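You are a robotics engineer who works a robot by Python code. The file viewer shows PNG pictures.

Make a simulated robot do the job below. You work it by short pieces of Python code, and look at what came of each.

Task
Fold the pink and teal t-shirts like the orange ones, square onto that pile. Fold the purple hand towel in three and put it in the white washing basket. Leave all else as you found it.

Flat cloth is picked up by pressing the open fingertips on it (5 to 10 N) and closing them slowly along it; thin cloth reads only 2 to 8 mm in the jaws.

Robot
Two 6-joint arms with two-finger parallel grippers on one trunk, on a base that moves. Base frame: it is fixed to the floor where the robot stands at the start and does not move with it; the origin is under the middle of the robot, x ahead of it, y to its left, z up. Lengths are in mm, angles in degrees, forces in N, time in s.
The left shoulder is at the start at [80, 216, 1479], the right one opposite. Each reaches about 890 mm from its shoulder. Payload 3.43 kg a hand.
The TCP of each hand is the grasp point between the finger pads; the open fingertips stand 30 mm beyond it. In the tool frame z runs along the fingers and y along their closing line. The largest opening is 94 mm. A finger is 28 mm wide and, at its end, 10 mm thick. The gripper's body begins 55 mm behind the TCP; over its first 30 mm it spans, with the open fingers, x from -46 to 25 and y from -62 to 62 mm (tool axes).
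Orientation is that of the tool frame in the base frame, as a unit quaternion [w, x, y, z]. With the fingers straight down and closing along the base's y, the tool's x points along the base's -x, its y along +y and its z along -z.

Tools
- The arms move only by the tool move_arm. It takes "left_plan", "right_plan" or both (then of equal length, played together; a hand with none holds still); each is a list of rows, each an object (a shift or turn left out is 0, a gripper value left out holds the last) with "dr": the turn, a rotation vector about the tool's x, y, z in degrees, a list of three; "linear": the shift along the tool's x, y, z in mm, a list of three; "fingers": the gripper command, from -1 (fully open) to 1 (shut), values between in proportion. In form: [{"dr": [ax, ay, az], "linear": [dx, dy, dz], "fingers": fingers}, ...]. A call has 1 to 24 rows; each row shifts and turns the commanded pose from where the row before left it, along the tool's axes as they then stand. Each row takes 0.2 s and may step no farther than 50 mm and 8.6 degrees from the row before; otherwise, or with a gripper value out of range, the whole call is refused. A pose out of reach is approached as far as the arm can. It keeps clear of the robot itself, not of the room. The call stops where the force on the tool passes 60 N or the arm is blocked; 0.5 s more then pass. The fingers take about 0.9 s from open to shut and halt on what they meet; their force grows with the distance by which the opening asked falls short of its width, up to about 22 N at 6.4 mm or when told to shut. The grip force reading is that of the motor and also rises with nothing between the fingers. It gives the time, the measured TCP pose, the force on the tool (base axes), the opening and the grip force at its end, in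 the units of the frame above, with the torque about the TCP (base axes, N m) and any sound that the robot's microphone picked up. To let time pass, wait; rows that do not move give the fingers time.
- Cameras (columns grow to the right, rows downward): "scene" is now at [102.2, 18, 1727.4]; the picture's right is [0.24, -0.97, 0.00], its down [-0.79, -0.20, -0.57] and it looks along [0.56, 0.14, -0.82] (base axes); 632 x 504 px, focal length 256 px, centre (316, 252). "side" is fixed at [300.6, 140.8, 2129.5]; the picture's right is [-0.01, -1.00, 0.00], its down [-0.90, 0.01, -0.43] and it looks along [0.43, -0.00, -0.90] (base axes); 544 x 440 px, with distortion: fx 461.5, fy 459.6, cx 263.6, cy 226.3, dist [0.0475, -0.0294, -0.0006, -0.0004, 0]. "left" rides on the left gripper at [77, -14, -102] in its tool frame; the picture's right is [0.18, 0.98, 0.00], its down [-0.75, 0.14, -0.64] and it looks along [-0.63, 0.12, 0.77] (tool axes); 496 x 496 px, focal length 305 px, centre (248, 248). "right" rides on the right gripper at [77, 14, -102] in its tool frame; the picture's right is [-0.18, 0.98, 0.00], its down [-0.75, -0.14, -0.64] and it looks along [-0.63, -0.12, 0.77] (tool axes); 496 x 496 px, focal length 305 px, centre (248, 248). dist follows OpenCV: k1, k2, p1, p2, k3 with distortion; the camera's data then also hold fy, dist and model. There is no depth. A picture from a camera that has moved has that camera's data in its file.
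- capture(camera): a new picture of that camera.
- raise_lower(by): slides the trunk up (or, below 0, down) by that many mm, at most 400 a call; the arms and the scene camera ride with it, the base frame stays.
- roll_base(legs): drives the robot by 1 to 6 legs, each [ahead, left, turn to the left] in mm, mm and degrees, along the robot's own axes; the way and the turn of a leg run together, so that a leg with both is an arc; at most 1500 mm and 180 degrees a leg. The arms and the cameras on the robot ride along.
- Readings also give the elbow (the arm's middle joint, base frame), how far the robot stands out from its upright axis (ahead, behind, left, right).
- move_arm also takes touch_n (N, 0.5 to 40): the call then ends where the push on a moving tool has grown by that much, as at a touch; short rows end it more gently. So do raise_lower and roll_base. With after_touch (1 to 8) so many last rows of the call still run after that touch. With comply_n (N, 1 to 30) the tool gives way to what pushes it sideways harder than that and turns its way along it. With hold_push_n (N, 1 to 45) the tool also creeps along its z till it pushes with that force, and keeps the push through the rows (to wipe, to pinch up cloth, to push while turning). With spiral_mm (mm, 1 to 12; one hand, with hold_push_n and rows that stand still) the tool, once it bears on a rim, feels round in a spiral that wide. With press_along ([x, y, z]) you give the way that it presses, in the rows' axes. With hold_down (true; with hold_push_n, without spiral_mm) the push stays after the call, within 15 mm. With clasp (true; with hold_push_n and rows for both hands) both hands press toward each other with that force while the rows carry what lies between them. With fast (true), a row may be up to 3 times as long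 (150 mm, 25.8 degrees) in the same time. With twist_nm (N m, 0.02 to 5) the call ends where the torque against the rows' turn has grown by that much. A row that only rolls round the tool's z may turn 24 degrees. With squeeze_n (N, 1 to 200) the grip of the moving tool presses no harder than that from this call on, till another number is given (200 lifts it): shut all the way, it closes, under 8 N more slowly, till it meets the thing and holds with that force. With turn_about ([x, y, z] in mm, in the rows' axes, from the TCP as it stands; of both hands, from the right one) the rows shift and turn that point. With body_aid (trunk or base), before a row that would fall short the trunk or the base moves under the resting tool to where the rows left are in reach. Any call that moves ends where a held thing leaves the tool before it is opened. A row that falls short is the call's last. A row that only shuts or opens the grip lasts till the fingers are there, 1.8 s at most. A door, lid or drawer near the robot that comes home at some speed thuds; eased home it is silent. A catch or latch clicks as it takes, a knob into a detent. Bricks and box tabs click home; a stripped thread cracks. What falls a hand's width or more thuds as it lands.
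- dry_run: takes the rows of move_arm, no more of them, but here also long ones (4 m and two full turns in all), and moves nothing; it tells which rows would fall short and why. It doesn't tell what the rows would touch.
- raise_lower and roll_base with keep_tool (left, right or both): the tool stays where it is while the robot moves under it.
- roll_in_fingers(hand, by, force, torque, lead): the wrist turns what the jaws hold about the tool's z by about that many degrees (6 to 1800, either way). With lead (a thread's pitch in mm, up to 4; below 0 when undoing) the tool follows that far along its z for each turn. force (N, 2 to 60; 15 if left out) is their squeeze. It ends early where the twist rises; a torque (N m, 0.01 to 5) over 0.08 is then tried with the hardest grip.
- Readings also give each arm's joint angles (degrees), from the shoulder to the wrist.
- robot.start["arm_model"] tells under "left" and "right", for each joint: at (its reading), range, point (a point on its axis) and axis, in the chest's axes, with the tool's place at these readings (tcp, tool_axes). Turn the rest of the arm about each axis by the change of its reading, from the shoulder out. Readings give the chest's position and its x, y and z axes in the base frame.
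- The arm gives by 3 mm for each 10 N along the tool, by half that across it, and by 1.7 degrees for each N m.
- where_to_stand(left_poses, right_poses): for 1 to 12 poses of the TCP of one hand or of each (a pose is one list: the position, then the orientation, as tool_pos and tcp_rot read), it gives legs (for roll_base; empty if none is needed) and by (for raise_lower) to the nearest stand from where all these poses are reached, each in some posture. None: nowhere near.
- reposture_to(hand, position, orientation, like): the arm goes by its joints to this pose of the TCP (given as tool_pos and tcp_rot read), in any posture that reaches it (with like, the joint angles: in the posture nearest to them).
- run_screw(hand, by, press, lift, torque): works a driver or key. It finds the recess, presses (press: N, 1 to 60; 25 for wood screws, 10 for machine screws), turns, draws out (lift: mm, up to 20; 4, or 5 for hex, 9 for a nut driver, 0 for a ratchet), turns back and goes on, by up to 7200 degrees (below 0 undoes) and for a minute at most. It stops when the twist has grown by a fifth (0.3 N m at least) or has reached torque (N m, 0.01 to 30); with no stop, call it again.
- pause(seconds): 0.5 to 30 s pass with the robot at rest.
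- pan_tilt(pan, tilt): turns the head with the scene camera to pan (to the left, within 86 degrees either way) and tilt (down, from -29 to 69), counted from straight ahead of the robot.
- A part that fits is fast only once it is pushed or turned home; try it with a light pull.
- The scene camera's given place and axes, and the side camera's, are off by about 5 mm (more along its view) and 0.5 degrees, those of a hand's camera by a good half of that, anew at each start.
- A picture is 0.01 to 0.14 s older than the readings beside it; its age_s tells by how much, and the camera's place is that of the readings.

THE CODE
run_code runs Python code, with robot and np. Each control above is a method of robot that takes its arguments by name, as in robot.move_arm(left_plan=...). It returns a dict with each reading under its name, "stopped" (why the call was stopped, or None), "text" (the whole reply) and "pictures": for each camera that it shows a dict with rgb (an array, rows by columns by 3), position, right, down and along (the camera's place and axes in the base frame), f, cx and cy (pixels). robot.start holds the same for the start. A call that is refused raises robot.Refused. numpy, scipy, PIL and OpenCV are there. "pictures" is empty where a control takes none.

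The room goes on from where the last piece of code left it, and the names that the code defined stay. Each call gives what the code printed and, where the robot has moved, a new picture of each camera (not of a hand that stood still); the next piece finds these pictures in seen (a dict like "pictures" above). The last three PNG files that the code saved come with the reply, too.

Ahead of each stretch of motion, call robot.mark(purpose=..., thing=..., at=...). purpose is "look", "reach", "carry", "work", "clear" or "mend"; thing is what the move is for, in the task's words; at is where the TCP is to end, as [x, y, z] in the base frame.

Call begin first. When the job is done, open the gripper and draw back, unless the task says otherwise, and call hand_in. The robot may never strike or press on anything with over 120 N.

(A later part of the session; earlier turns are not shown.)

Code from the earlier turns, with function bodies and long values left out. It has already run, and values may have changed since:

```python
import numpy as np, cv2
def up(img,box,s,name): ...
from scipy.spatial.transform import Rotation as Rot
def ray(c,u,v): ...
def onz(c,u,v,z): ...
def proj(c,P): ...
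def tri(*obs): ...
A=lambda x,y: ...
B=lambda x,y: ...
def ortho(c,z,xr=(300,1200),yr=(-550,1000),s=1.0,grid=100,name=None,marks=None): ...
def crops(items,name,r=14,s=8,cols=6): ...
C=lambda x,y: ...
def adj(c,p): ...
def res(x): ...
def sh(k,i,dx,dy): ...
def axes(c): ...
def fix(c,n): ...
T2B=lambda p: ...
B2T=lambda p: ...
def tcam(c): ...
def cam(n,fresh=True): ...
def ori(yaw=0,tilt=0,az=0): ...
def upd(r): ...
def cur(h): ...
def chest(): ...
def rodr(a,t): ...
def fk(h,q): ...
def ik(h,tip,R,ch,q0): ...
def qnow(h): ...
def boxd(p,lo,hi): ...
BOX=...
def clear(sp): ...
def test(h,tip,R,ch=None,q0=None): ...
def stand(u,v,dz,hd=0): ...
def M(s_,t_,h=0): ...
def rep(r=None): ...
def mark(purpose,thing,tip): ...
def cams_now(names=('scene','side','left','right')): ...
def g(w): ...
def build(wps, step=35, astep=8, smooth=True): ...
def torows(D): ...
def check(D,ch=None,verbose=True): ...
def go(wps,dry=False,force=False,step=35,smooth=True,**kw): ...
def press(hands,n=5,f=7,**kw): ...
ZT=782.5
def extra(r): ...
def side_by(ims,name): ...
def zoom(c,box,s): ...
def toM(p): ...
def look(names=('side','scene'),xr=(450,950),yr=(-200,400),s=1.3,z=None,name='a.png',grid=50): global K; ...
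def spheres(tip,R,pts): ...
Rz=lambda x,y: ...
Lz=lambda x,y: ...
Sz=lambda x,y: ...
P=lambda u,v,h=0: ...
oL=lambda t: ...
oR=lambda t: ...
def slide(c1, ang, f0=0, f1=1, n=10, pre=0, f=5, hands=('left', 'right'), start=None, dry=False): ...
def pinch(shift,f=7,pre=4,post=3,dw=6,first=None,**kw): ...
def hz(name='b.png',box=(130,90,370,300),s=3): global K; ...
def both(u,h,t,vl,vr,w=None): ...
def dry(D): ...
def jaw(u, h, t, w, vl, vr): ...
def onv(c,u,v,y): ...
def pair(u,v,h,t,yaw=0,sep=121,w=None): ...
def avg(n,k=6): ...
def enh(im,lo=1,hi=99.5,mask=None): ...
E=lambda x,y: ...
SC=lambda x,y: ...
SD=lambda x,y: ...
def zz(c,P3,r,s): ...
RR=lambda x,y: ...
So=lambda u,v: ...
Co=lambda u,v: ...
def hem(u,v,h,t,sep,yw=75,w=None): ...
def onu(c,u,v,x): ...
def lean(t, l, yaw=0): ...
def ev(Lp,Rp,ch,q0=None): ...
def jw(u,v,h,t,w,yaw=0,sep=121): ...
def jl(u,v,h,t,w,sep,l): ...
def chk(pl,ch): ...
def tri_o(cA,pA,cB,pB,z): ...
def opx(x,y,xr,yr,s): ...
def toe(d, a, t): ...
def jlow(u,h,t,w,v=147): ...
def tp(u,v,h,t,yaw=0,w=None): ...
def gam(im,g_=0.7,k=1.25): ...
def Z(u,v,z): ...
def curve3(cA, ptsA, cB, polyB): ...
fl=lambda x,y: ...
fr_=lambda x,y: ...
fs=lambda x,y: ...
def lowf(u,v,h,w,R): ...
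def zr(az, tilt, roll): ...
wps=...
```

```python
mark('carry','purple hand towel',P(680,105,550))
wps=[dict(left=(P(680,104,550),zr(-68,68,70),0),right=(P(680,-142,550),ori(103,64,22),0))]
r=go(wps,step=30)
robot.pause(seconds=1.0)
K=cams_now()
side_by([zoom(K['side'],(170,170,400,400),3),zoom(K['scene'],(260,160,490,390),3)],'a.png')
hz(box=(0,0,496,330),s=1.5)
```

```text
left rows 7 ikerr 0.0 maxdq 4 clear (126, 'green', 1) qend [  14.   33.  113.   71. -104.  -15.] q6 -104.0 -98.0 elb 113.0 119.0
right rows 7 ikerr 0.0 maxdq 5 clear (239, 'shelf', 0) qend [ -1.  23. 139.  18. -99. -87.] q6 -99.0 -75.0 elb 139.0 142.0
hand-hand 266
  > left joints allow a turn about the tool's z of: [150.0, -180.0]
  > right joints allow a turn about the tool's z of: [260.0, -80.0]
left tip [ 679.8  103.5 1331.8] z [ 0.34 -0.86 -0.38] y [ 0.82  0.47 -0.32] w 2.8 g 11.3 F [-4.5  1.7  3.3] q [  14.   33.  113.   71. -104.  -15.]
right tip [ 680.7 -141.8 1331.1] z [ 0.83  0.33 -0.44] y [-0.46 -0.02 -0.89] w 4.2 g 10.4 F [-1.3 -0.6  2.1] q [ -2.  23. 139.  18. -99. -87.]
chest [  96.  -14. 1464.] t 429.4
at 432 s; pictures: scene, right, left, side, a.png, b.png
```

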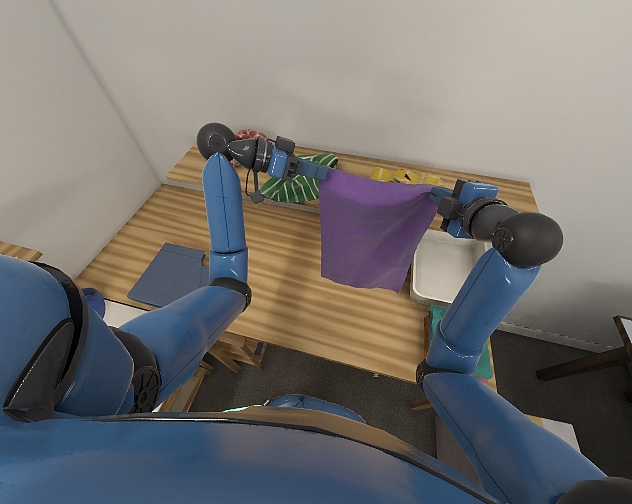

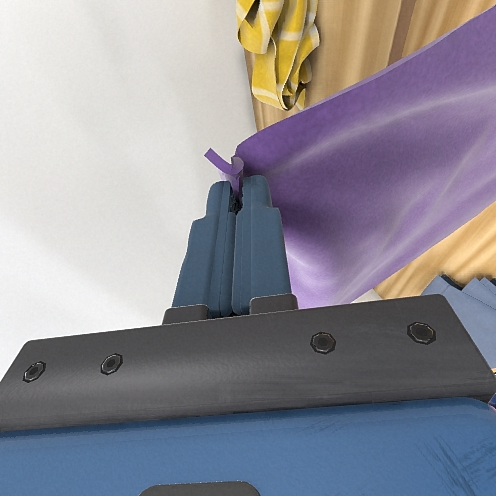

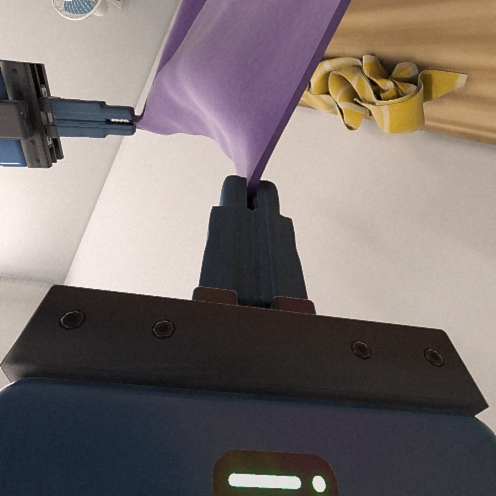

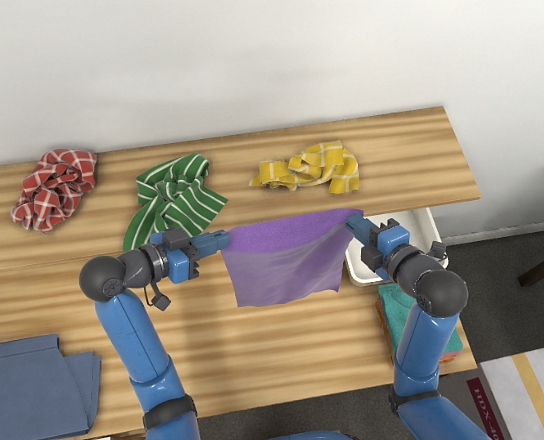

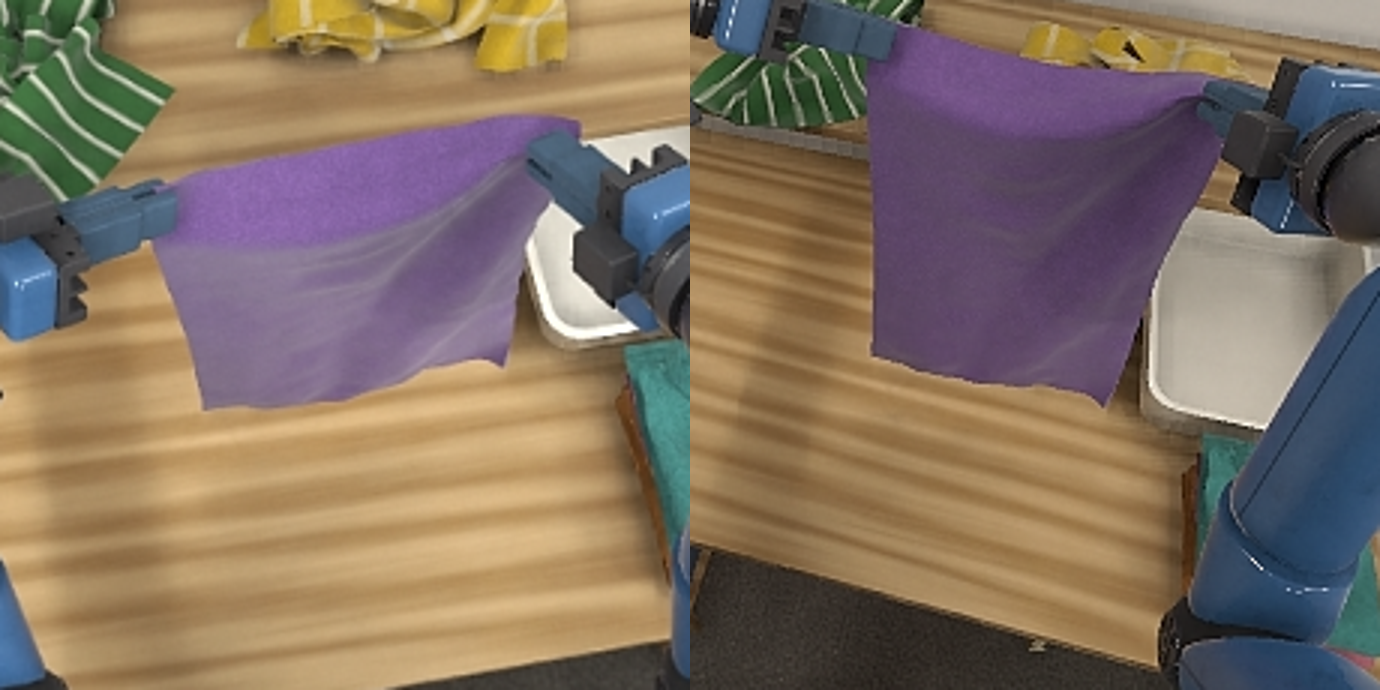

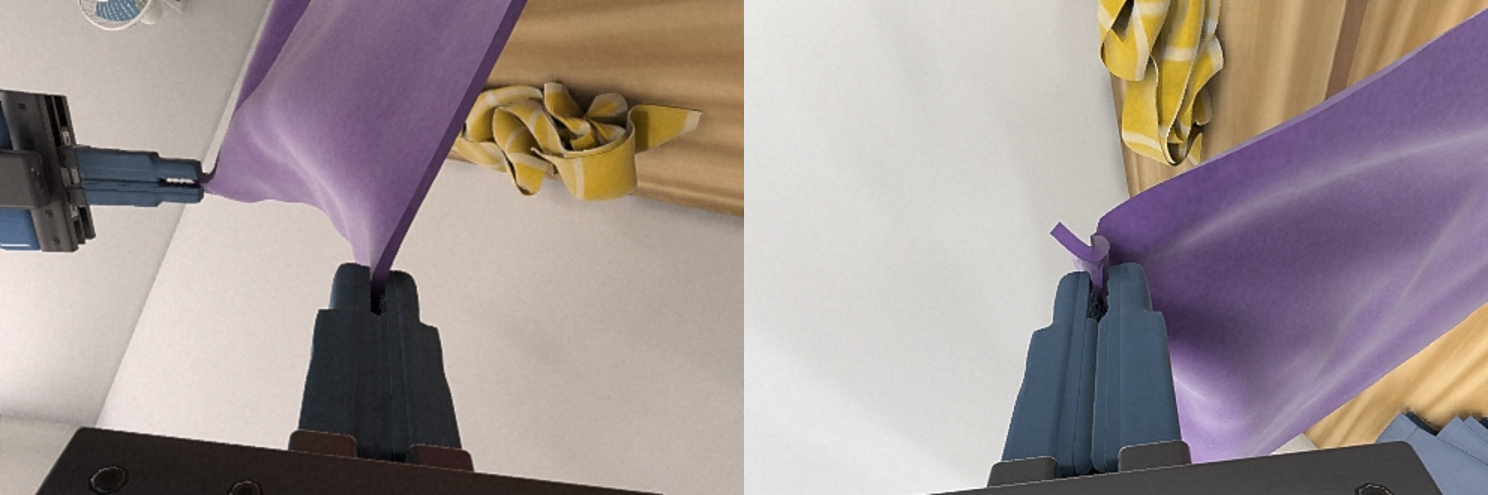

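```python
cs=avg('side',6);cc=avg('scene',6)
def zz(x0,y0,s,a,b): return (x0+(a+.5)/s-.5,y0+(b+.5)/s-.5)
for nm,(a,b,c_,d) in dict(BL=(204,409,182,354),BR=(504,367,415,408),TR=(580,122,0,0)).items():
    if c_: 
        p,e=tri((cs,*zz(170,170,3,a,b)),(cc,*zz(260,160,3,c_,d)));print(nm,(p-[0,0,ZT]).round(),e)
print(cs['position'],cc['position'])
side_by([gam(zoom(cs,(215,190,375,320),5)),gam(zoom(cc,(300,160,460,310),5))],'a.png')
```

```text
BL [684. 102.  55.] [2.3, 2.3]
BR [ 675. -191.   68.] [1.0, 1.0]
[ 316.63602483   93.56090686 2132.11075961] [ 201.43803364    3.23394933 1711.39968866]
at 436 s; pictures: a.png
```

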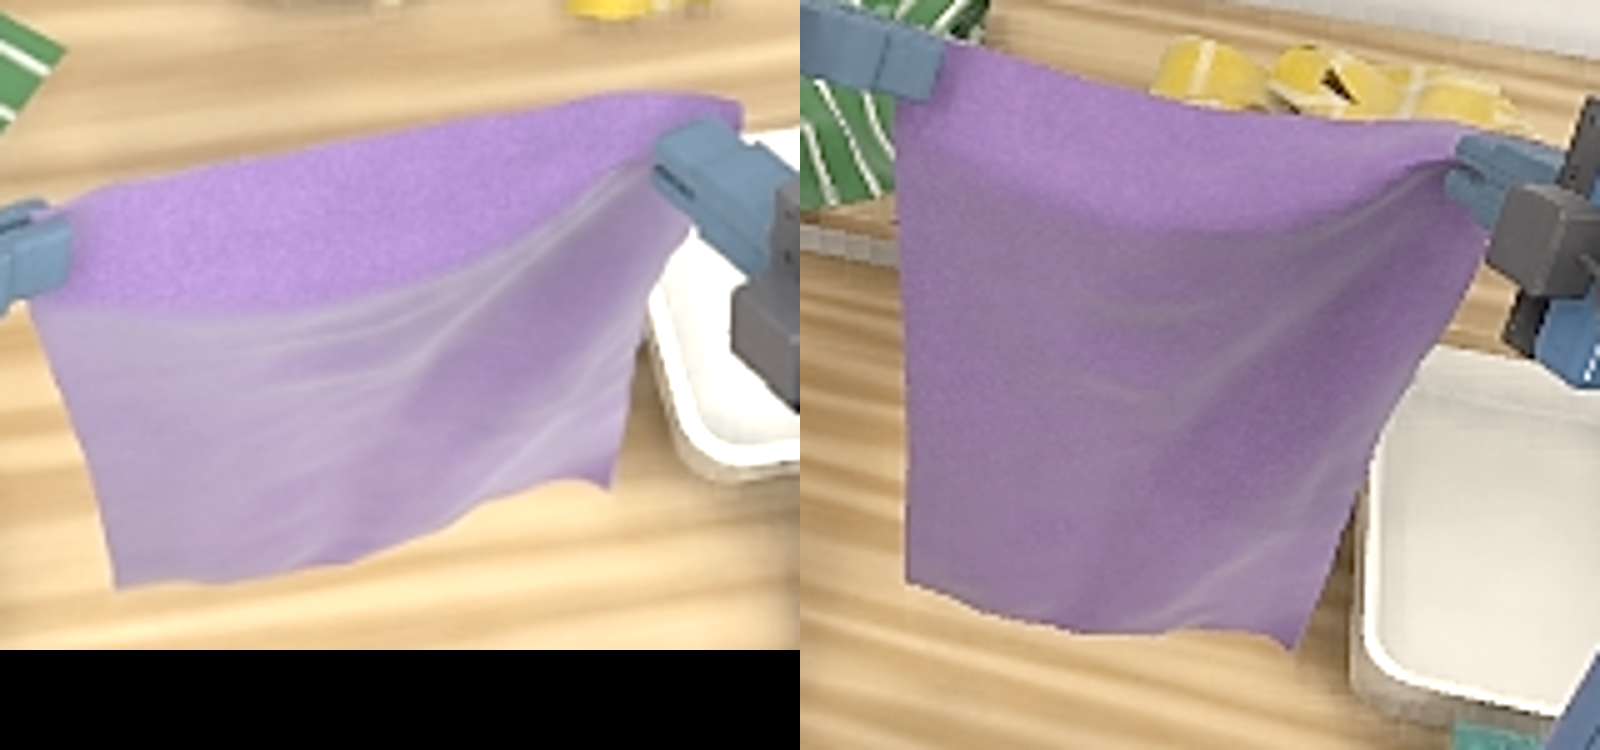

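```python
cr=avg('right');cl=avg('left')
p,e=tri((cs,*zz(215,190,5,740,103)),(cr,207,151));print('TR',(p-[0,0,ZT]).round(),e)
side_by([gam(zoom(cr,(170,110,330,270),5)),gam(zoom(cl,(90,60,290,220),5))],'a.png')
VL,VR=130,-122
def LP(u,h,R): return (P(u,VL,h),R,0)
def RP(u,h,R): return (P(u,VR,h),R,0)
w1=[dict(left=LP(764,510,zr(-68,68,70)),right=RP(770,498,ori(103,64,22)))]
w2=[dict(left=LP(742,488,zr(-68,68,70)),right=RP(748,476,ori(103,64,22)),n=2),
    dict(left=LP(600,350,zr(-70,66,68)),right=RP(604,338,ori(105,56,28))),
    dict(left=LP(445,195,zr(-74,62,60)),right=RP(448,183,ori(104,38,45)))]
D=go(w1+w2,dry=True,step=25);dry(D)
```

```text
TR [ 692. -169.  556.] [1.4, 1.4]
left rows 24 ikerr 0.0 maxdq 8 clear (86, 'green', 11) qend [  31.  -17.  110.   62. -105.  -64.] q6 -105.0 -98.0 elb 91.0 114.0
right rows 24 ikerr 0.0 maxdq 7 clear (161, 'shelf', 6) qend [  -2.  -30.  130.   26.  -72. -104.] q6 -99.0 -72.0 elb 120.0 139.0
hand-hand 274
every row is in reach
at 436 s; pictures: scene, side, a.png
```

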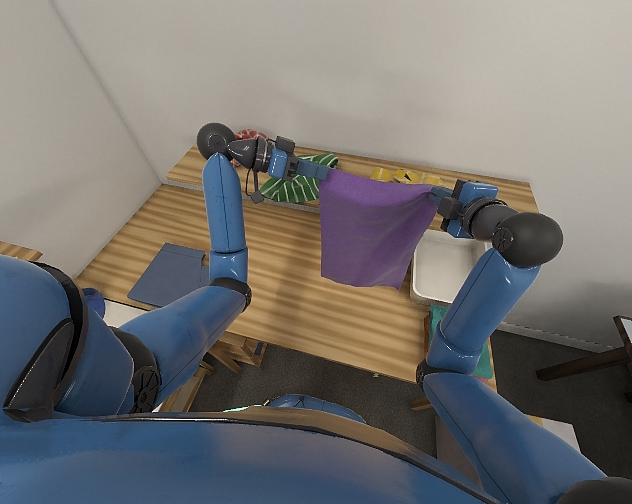

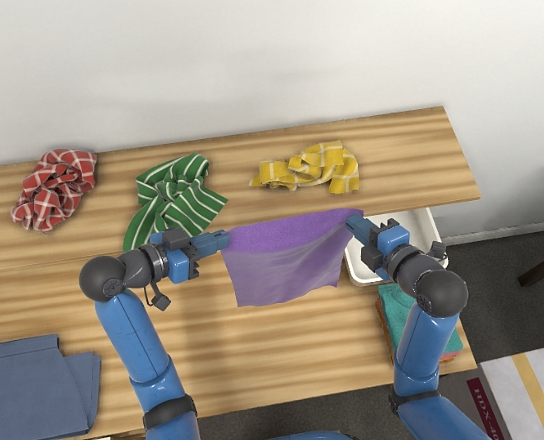

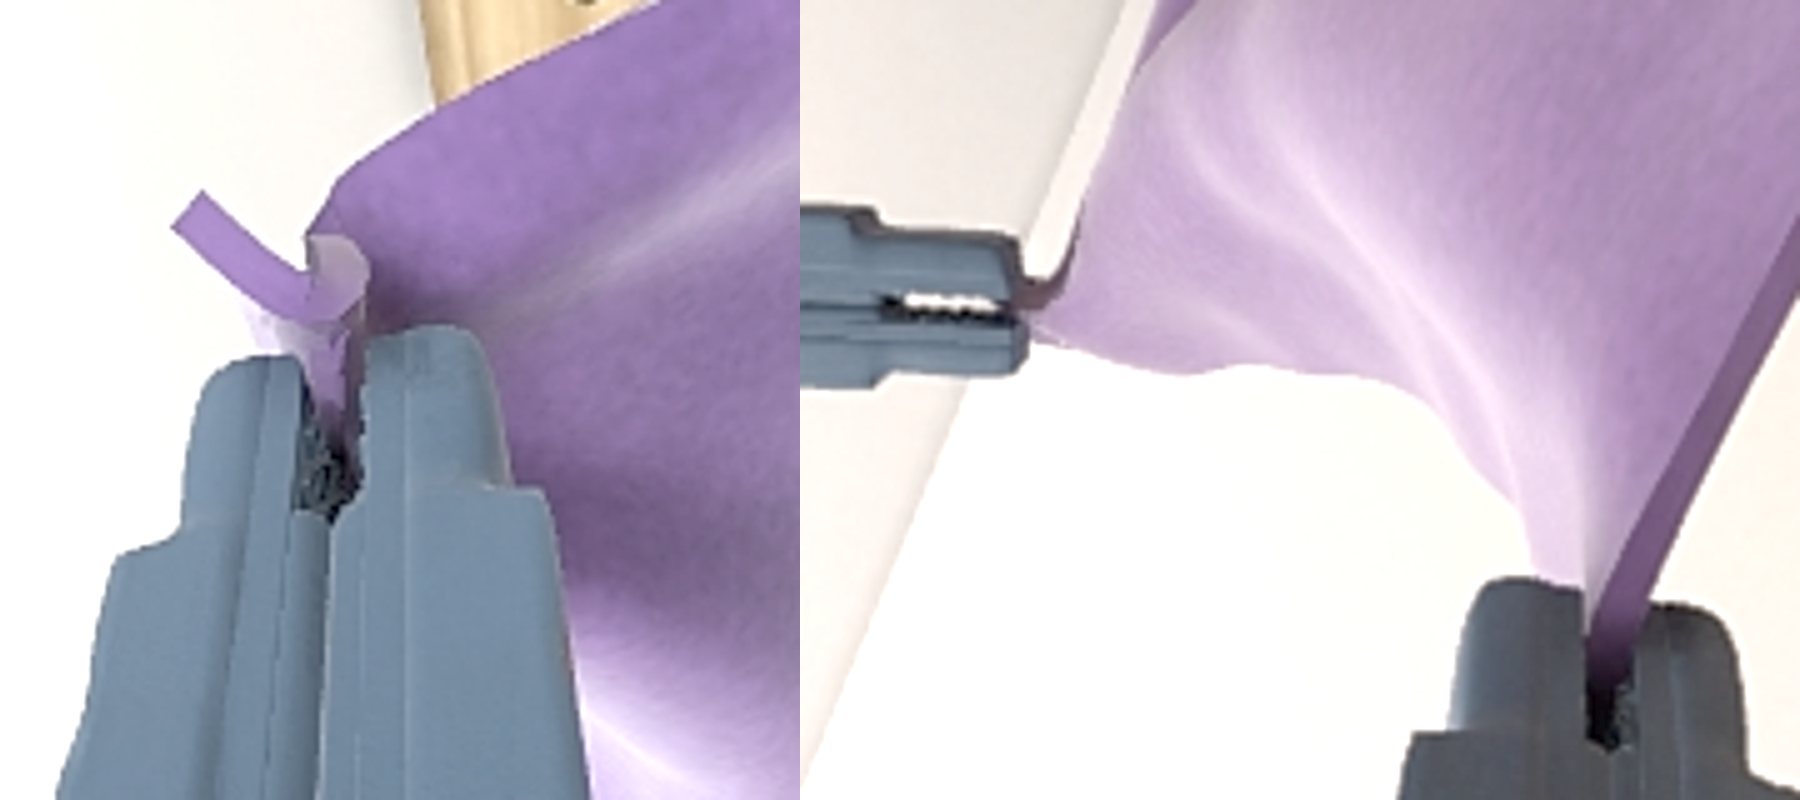

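```python
VL,VR=129,-121
mark('work','purple hand towel',P(600,VL,350))
w1=[dict(left=LP(720,535,zr(-68,68,70))[:0] or (P(720,116,535),zr(-68,68,70),0),right=(P(723,-131,529),ori(103,64,22),0),n=3),
    dict(left=LP(760,508,zr(-68,68,70)),right=RP(765,497,ori(103,64,22)),n=4),
    dict(left=LP(760,500,zr(-68,68,70)),right=RP(765,489,ori(103,64,22)),n=2)]
w2=[dict(left=LP(742,484,zr(-68,68,70)),right=RP(747,473,ori(103,64,22)),n=2),
    dict(left=LP(600,350,zr(-70,66,68)),right=RP(604,338,ori(105,56,28)))]
r=go(w1+w2,step=22)
look(xr=(400,900),yr=(-300,250),s=1.4,grid=50)
```

```text
left rows 20 ikerr 0.0 maxdq 4 clear (85, 'green', 16) qend [  20.    7.  112.   69. -101.  -42.] q6 -104.0 -98.0 elb 92.0 113.0
right rows 20 ikerr 0.0 maxdq 4 clear (159, 'shelf', 10) qend [ -4. -10. 135.  21. -72. -98.] q6 -99.0 -72.0 elb 120.0 139.0
hand-hand 274
  > left joints allow a turn about the tool's z of: [130.0, -210.0]
  > right joints allow a turn about the tool's z of: [270.0, -70.0]
left tip [ 600.4  128.4 1131.9] z [ 0.31 -0.86 -0.41] y [ 0.82  0.46 -0.34] w 2.8 g 11.1 F [-2.1  3.1  3.3] q [  20.    6.  112.   69. -101.  -42.]
right tip [ 603.4 -121.  1120.7] z [ 0.73  0.39 -0.56] y [-0.58 -0.06 -0.81] w 4.2 g 10.6 F [-0.4  1.   1.1] q [ -4. -10. 135.  21. -72. -98.]
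chest [  96.  -14. 1464.] t 440.4
at 441 s; pictures: scene, right, left, side, a.png
```

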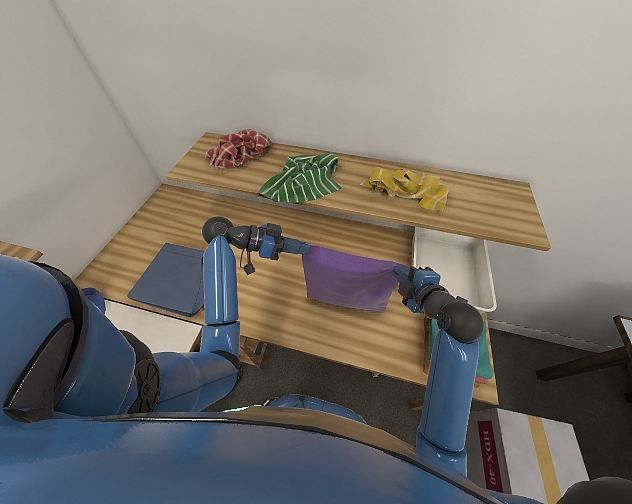

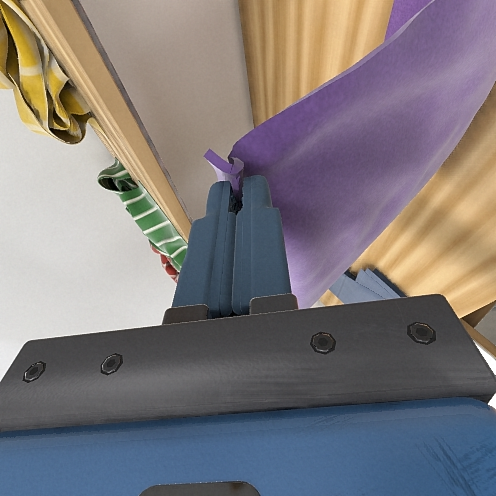

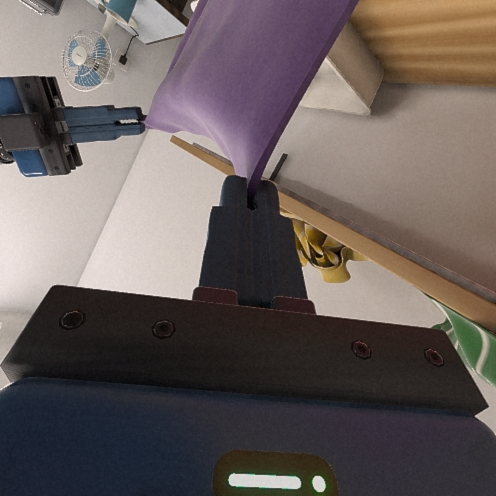

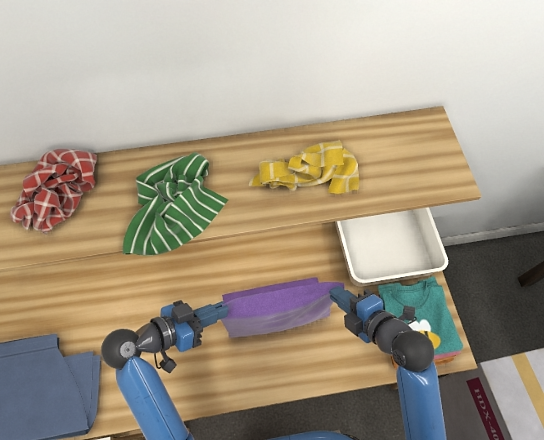

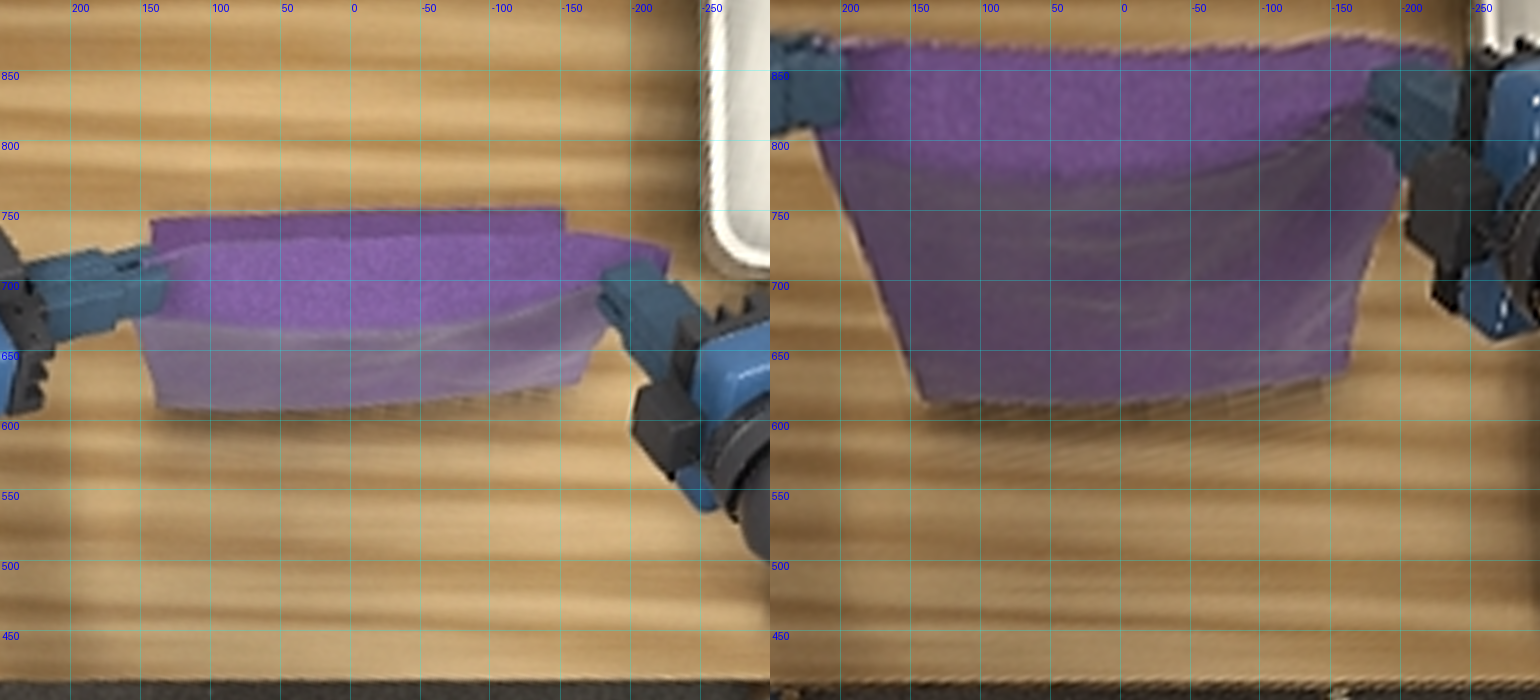

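```python
mark('work','purple hand towel',P(540,124,55))
wps=[dict(left=(P(490,125,238),zr(-74,64,60),0),right=(P(493,-125,226),ori(104,44,36),0)),
     dict(left=(P(462,123,168),zr(-78,61,42),0),right=(P(464,-127,156),ori(101,30,55),0)),
     dict(left=(P(500,123,122),zr(-82,58,25),0),right=(P(499,-128,112),ori(98,22,80),0)),
     dict(left=(P(540,124,55),zr(-86,54,10),0),right=(P(537,-128,50),ori(95,18,105),0))]
r=go(wps,step=22)
look(xr=(380,800),yr=(-230,210),s=1.8,grid=50)
hz(box=(0,0,496,330),s=1.5)
```

```text
left rows 19 ikerr 0.0 maxdq 7 clear (50, 'table', 19) qend [ 18.   7.  66.  52. -90. -32.] q6 -104.0 -90.0 elb 66.0 115.0
right rows 19 ikerr 0.0 maxdq 7 clear (100, 'basket', 19) qend [ -5.   4.  83.  18. -91. -90.] q6 -93.0 -69.0 elb 83.0 137.0
hand-hand 267
  > left joints allow a turn about the tool's z of: [140.0, -200.0]
  > right joints allow a turn about the tool's z of: [260.0, -80.0]
left tip [540.2 122.8 837. ] z [ 0.06 -0.81 -0.59] y [ 0.13  0.59 -0.8 ] w 2.8 g 11.2 F [-1.9  1.9  4.2] q [ 17.   6.  66.  52. -90. -32.]
right tip [ 537.  -127.3  833.1] z [-0.08  0.3  -0.95] y [-0.99 -0.1   0.05] w 3.8 g 10.6 F [-1.2  0.1  0.9] q [ -5.   4.  84.  18. -91. -90.]
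chest [  97.  -14. 1464.] t 445.4
at 446 s; pictures: scene, right, left, side, a.png, b.png
```

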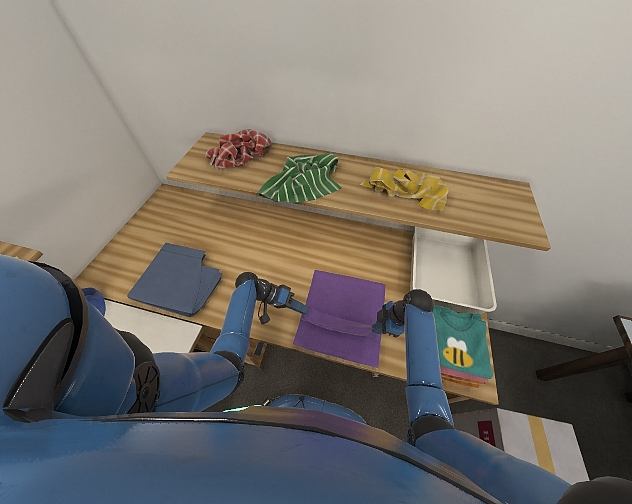

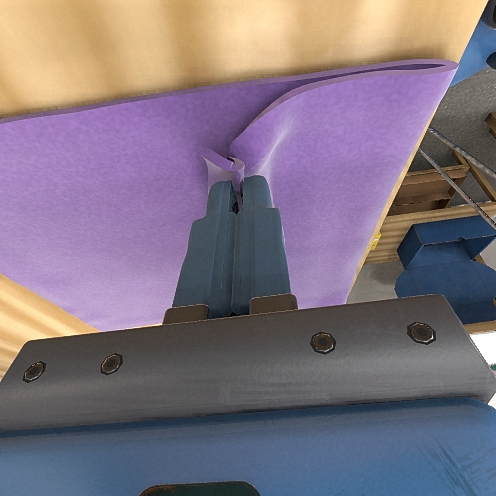

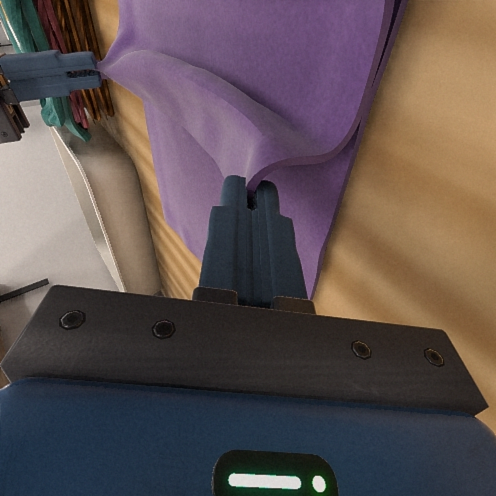

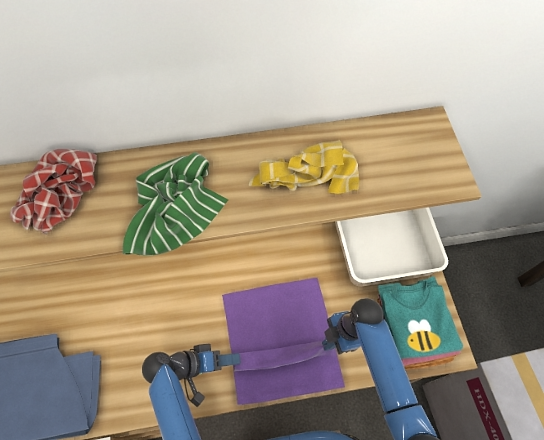

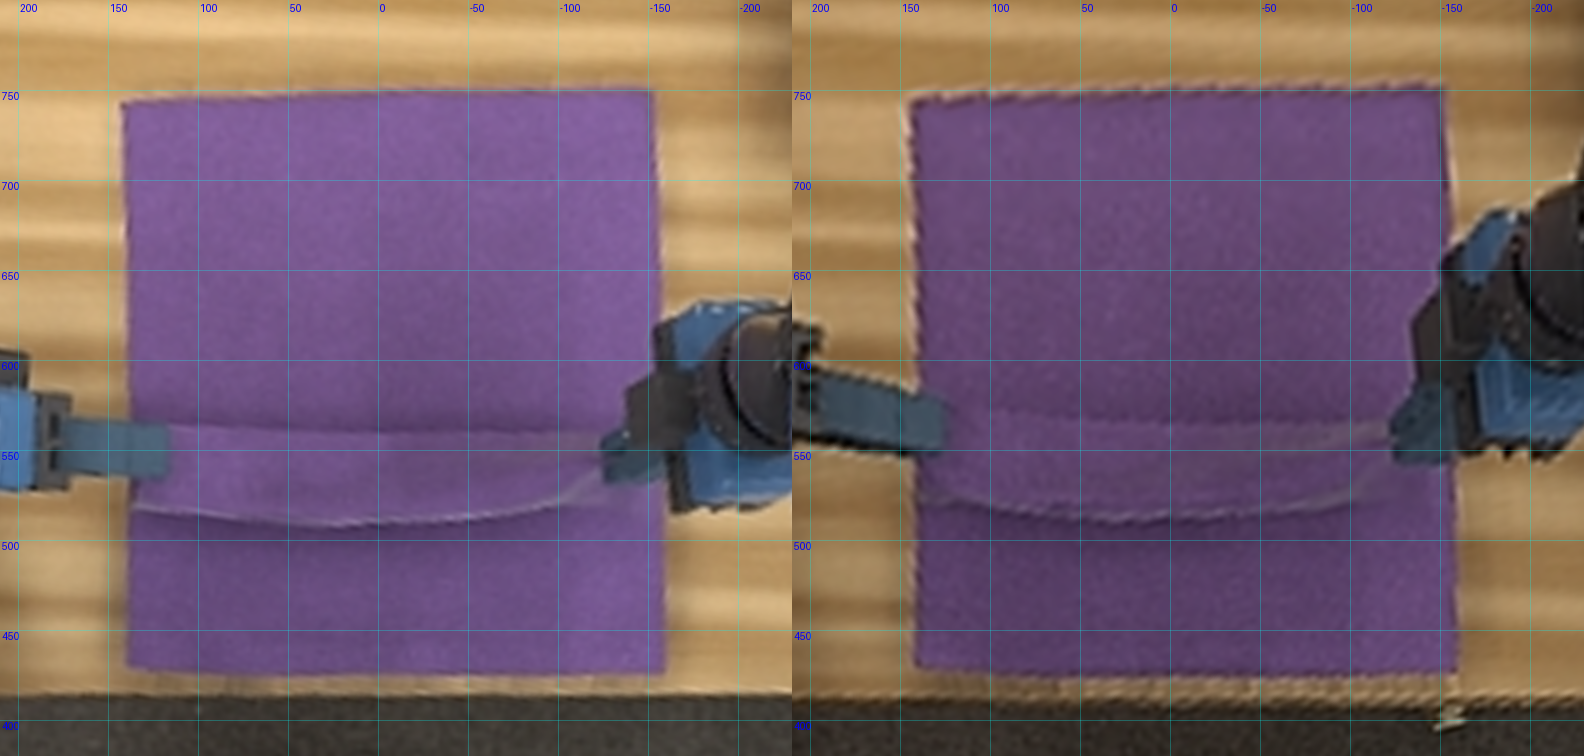

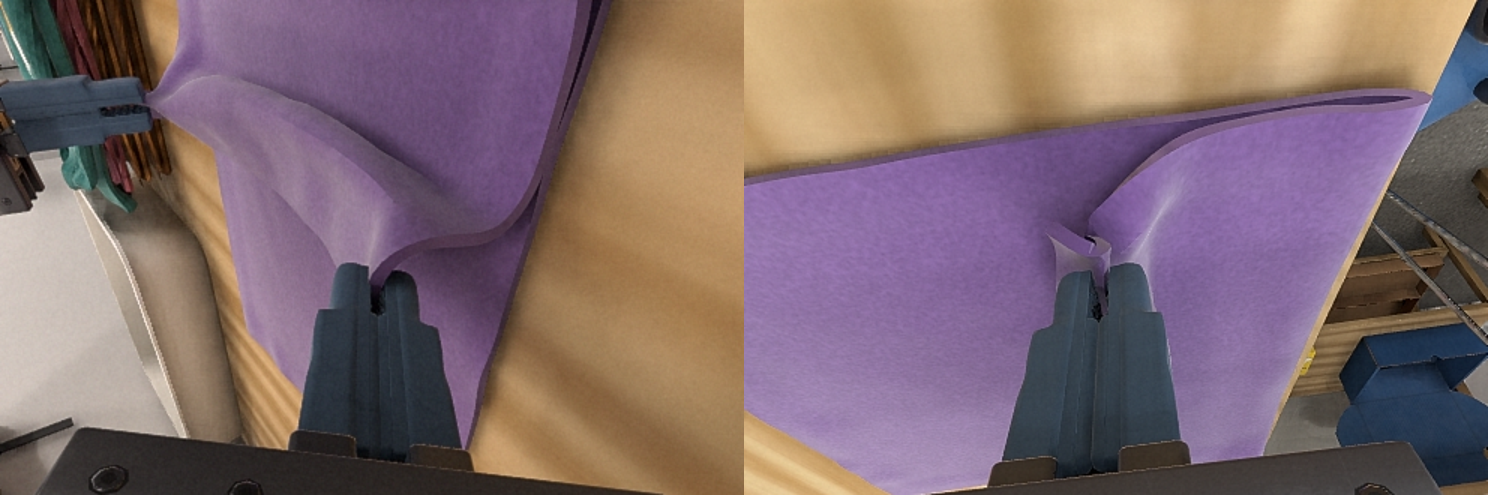

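```python
cr=avg('right');cl=avg('left')
pts=[(1428,98),(1390,108),(1300,113),(1230,122),(1190,135),(1140,168),(1100,205),(1092,222),(1095,238),(1106,250),(1090,253),(1050,230)]
Q=np.array([onv(cr,*zz(0,0,1.5,a-744,b),-157) for a,b in pts])-[0,0,ZT];print(Q.round(0));print(np.linalg.norm(np.diff(Q,axis=0),axis=1).cumsum().round())
pts=[(583,0),(572,70),(558,140),(535,190),(500,228),(460,240),(410,250),(385,272)]
Q=np.array([onv(cl,*zz(0,0,1.5,a,b),136) for a,b in pts])-[0,0,ZT];print(Q.round(0));print(np.linalg.norm(np.diff(Q,axis=0),axis=1).cumsum().round())
```

```text
[[ 427. -157.   10.]
 [ 440. -157.   13.]
 [ 468. -157.    9.]
 [ 491. -157.    9.]
 [ 504. -157.   13.]
 [ 522. -157.   26.]
 [ 536. -157.   41.]
 [ 539. -157.   48.]
 [ 539. -157.   55.]
 [ 536. -157.   60.]
 [ 540. -157.   60.]
 [ 551. -157.   49.]]
[ 14.  41.  64.  79. 101. 122. 129. 136. 141. 146. 161.]
[[460. 136.   5.]
 [475. 136.   1.]
 [493. 136.  -3.]
 [508. 136.   2.]
 [518. 136.  15.]
 [517. 136.  33.]
 [515. 136.  53.]
 [520. 136.  61.]]
[ 16.  34.  49.  66.  84. 104. 113.]
at 446 s; pictures: none, as the robot has not moved
```

```python
mark('work','purple hand towel',P(545,124,45))
wps=[dict(left=(P(505,124,128),zr(-83,57,22),0),right=(P(503,-128,114),ori(97,21,85),0)),
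     dict(left=(P(465,124,166),zr(-79,60,38),0),right=(P(472,-128,150),ori(100,27,62),0)),
     dict(left=(P(444,124,153),zr(-79,60,40),0),right=(P(457,-128,150),ori(101,29,58),0),n=2),
     dict(left=(P(452,124,137),zr(-80,60,36),0),right=(P(464,-128,136),ori(100,27,62),0),n=2),
     dict(left=(P(486,124,112),zr(-82,58,25),0),right=(P(495,-128,108),ori(98,22,80),0)),
     dict(left=(P(525,124,75),zr(-85,55,14),0),right=(P(528,-129,70),ori(96,19,98),0)),
     dict(left=(P(546,124,42),zr(-87,53,6),0),right=(P(545,-129,38),ori(95,18,105),0))]
r=go(wps,step=25)
look(xr=(380,800),yr=(-230,210),s=1.8,grid=50)
hz(box=(0,0,496,330),s=1.5)
```

```text
left rows 18 ikerr 0.0 maxdq 7 clear (38, 'table', 18) qend [ 17.   9.  61.  51. -88. -31.] q6 -104.0 -88.0 elb 61.0 103.0
right rows 18 ikerr 0.0 maxdq 7 clear (90, 'basket', 18) qend [ -4.   6.  79.  18. -89. -91.] q6 -96.0 -85.0 elb 79.0 123.0
hand-hand 265
  > left joints allow a turn about the tool's z of: [140.0, -200.0]
  > right joints allow a turn about the tool's z of: [260.0, -80.0]
left tip [546.6 123.8 825.6] z [ 0.04 -0.8  -0.6 ] y [ 0.08  0.6  -0.8 ] w 2.8 g 11.4 F [-1.1  2.6  4.8] q [ 17.   9.  61.  51. -88. -31.]
right tip [ 544.7 -128.3  820.2] z [-0.08  0.3  -0.95] y [-0.99 -0.1   0.05] w 3.8 g 10.2 F [0.  0.2 0.6] q [ -4.   6.  79.  18. -89. -92.]
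chest [  96.  -14. 1464.] t 449.7
at 450 s; pictures: scene, right, left, side, a.png, b.png
```

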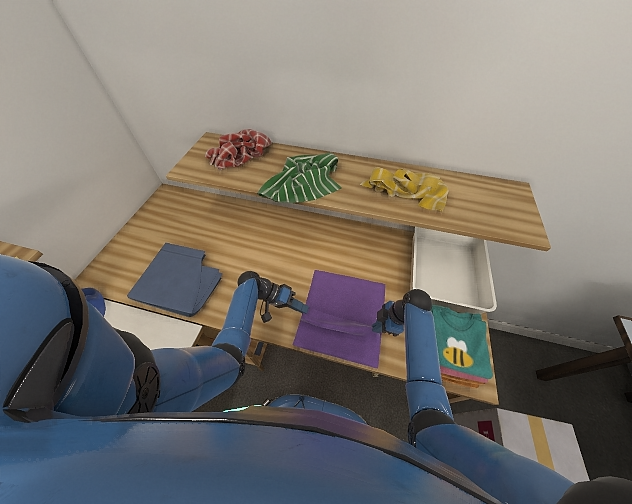

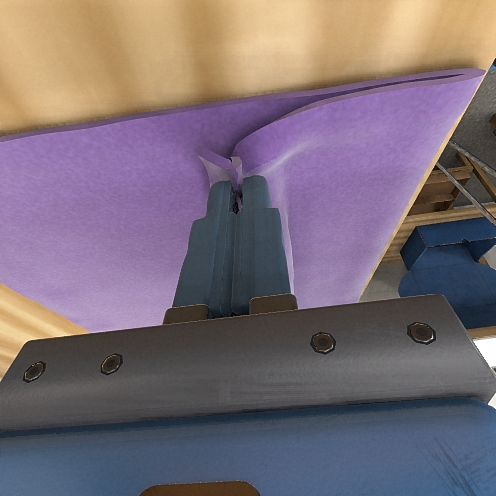

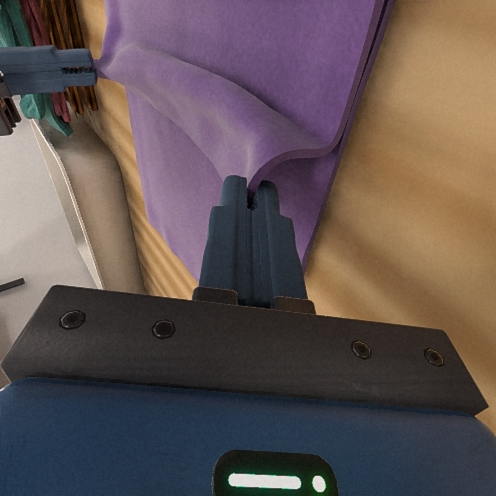

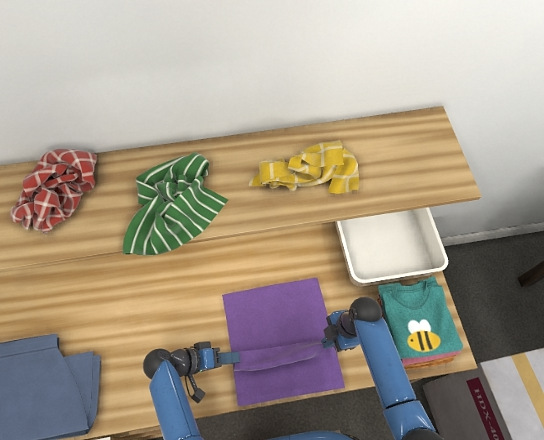

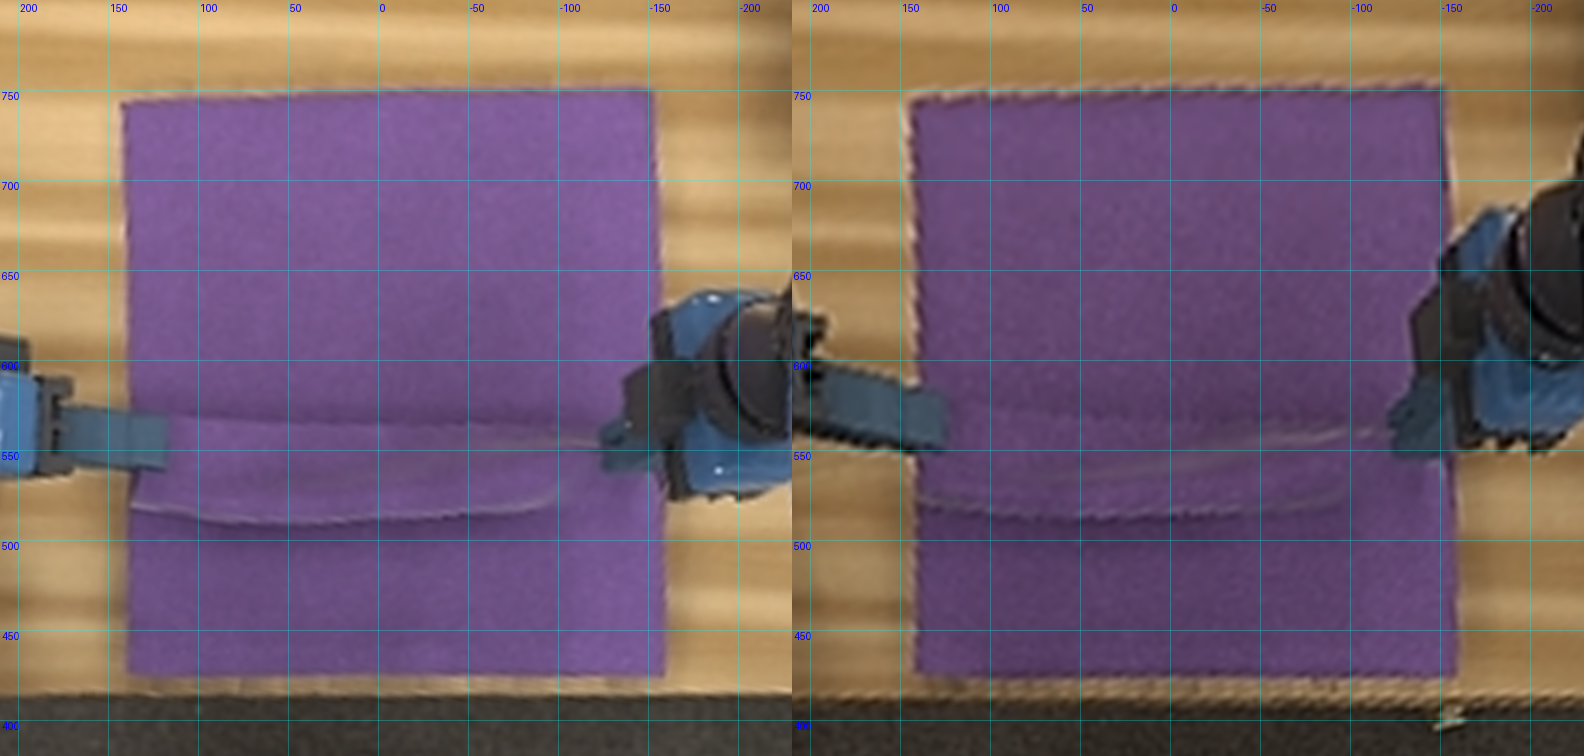

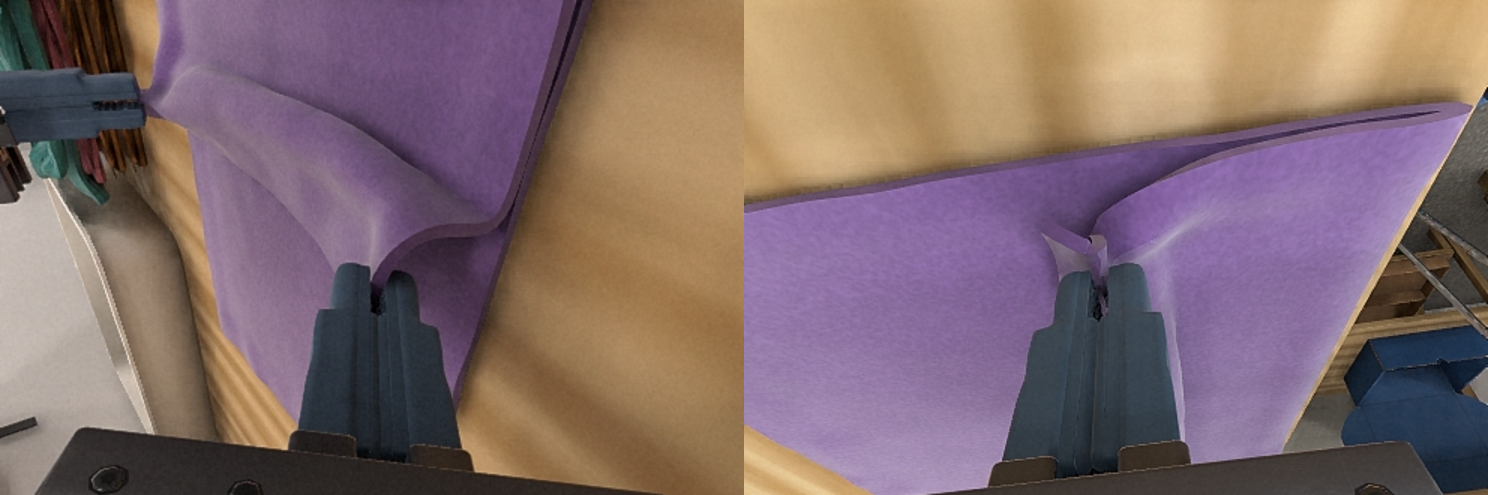

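```python
mark('work','purple hand towel',P(576,124,19))
wps=[dict(left=(P(566,124,32),zr(-88,53,3),0),right=(P(556,-129,28),ori(93,16,105),0),n=2),
     dict(left=(P(575,124,19),zr(-89,53,0),0),right=(P(562,-130,18),ori(92,14,105),0),n=2)]
r=go(wps,step=25)
look(xr=(380,800),yr=(-230,210),s=1.8,grid=50)
hz(box=(0,0,496,330),s=1.5)
```

```text
left rows 4 ikerr 0.0 maxdq 5 clear (14, 'table', 4) qend [ 15.  19.  40.  51. -82. -33.] q6 -88.0 -82.0 elb 40.0 61.0
right rows 4 ikerr 0.0 maxdq 2 clear (77, 'basket', 4) qend [ -6.   9.  72.  14. -84. -87.] q6 -89.0 -84.0 elb 72.0 79.0
hand-hand 260
  > left joints allow a turn about the tool's z of: [140.0, -200.0]
  > right joints allow a turn about the tool's z of: [260.0, -80.0]
left tip [574.  124.4 801.3] z [ 0.01 -0.8  -0.6 ] y [-0.01  0.6  -0.8 ] w 2.8 g 11.4 F [-5.1  3.1  4.7] q [ 15.  19.  41.  51. -83. -32.]
right tip [ 561.8 -130.   800.6] z [-0.06  0.24 -0.97] y [-1.   -0.04  0.06] w 3.8 g 10.3 F [-1.9 -0.2  2.3] q [ -6.   9.  72.  14. -84. -88.]
chest [  96.  -14. 1464.] t 451.4
at 451 s; pictures: scene, right, left, side, a.png, b.png
```

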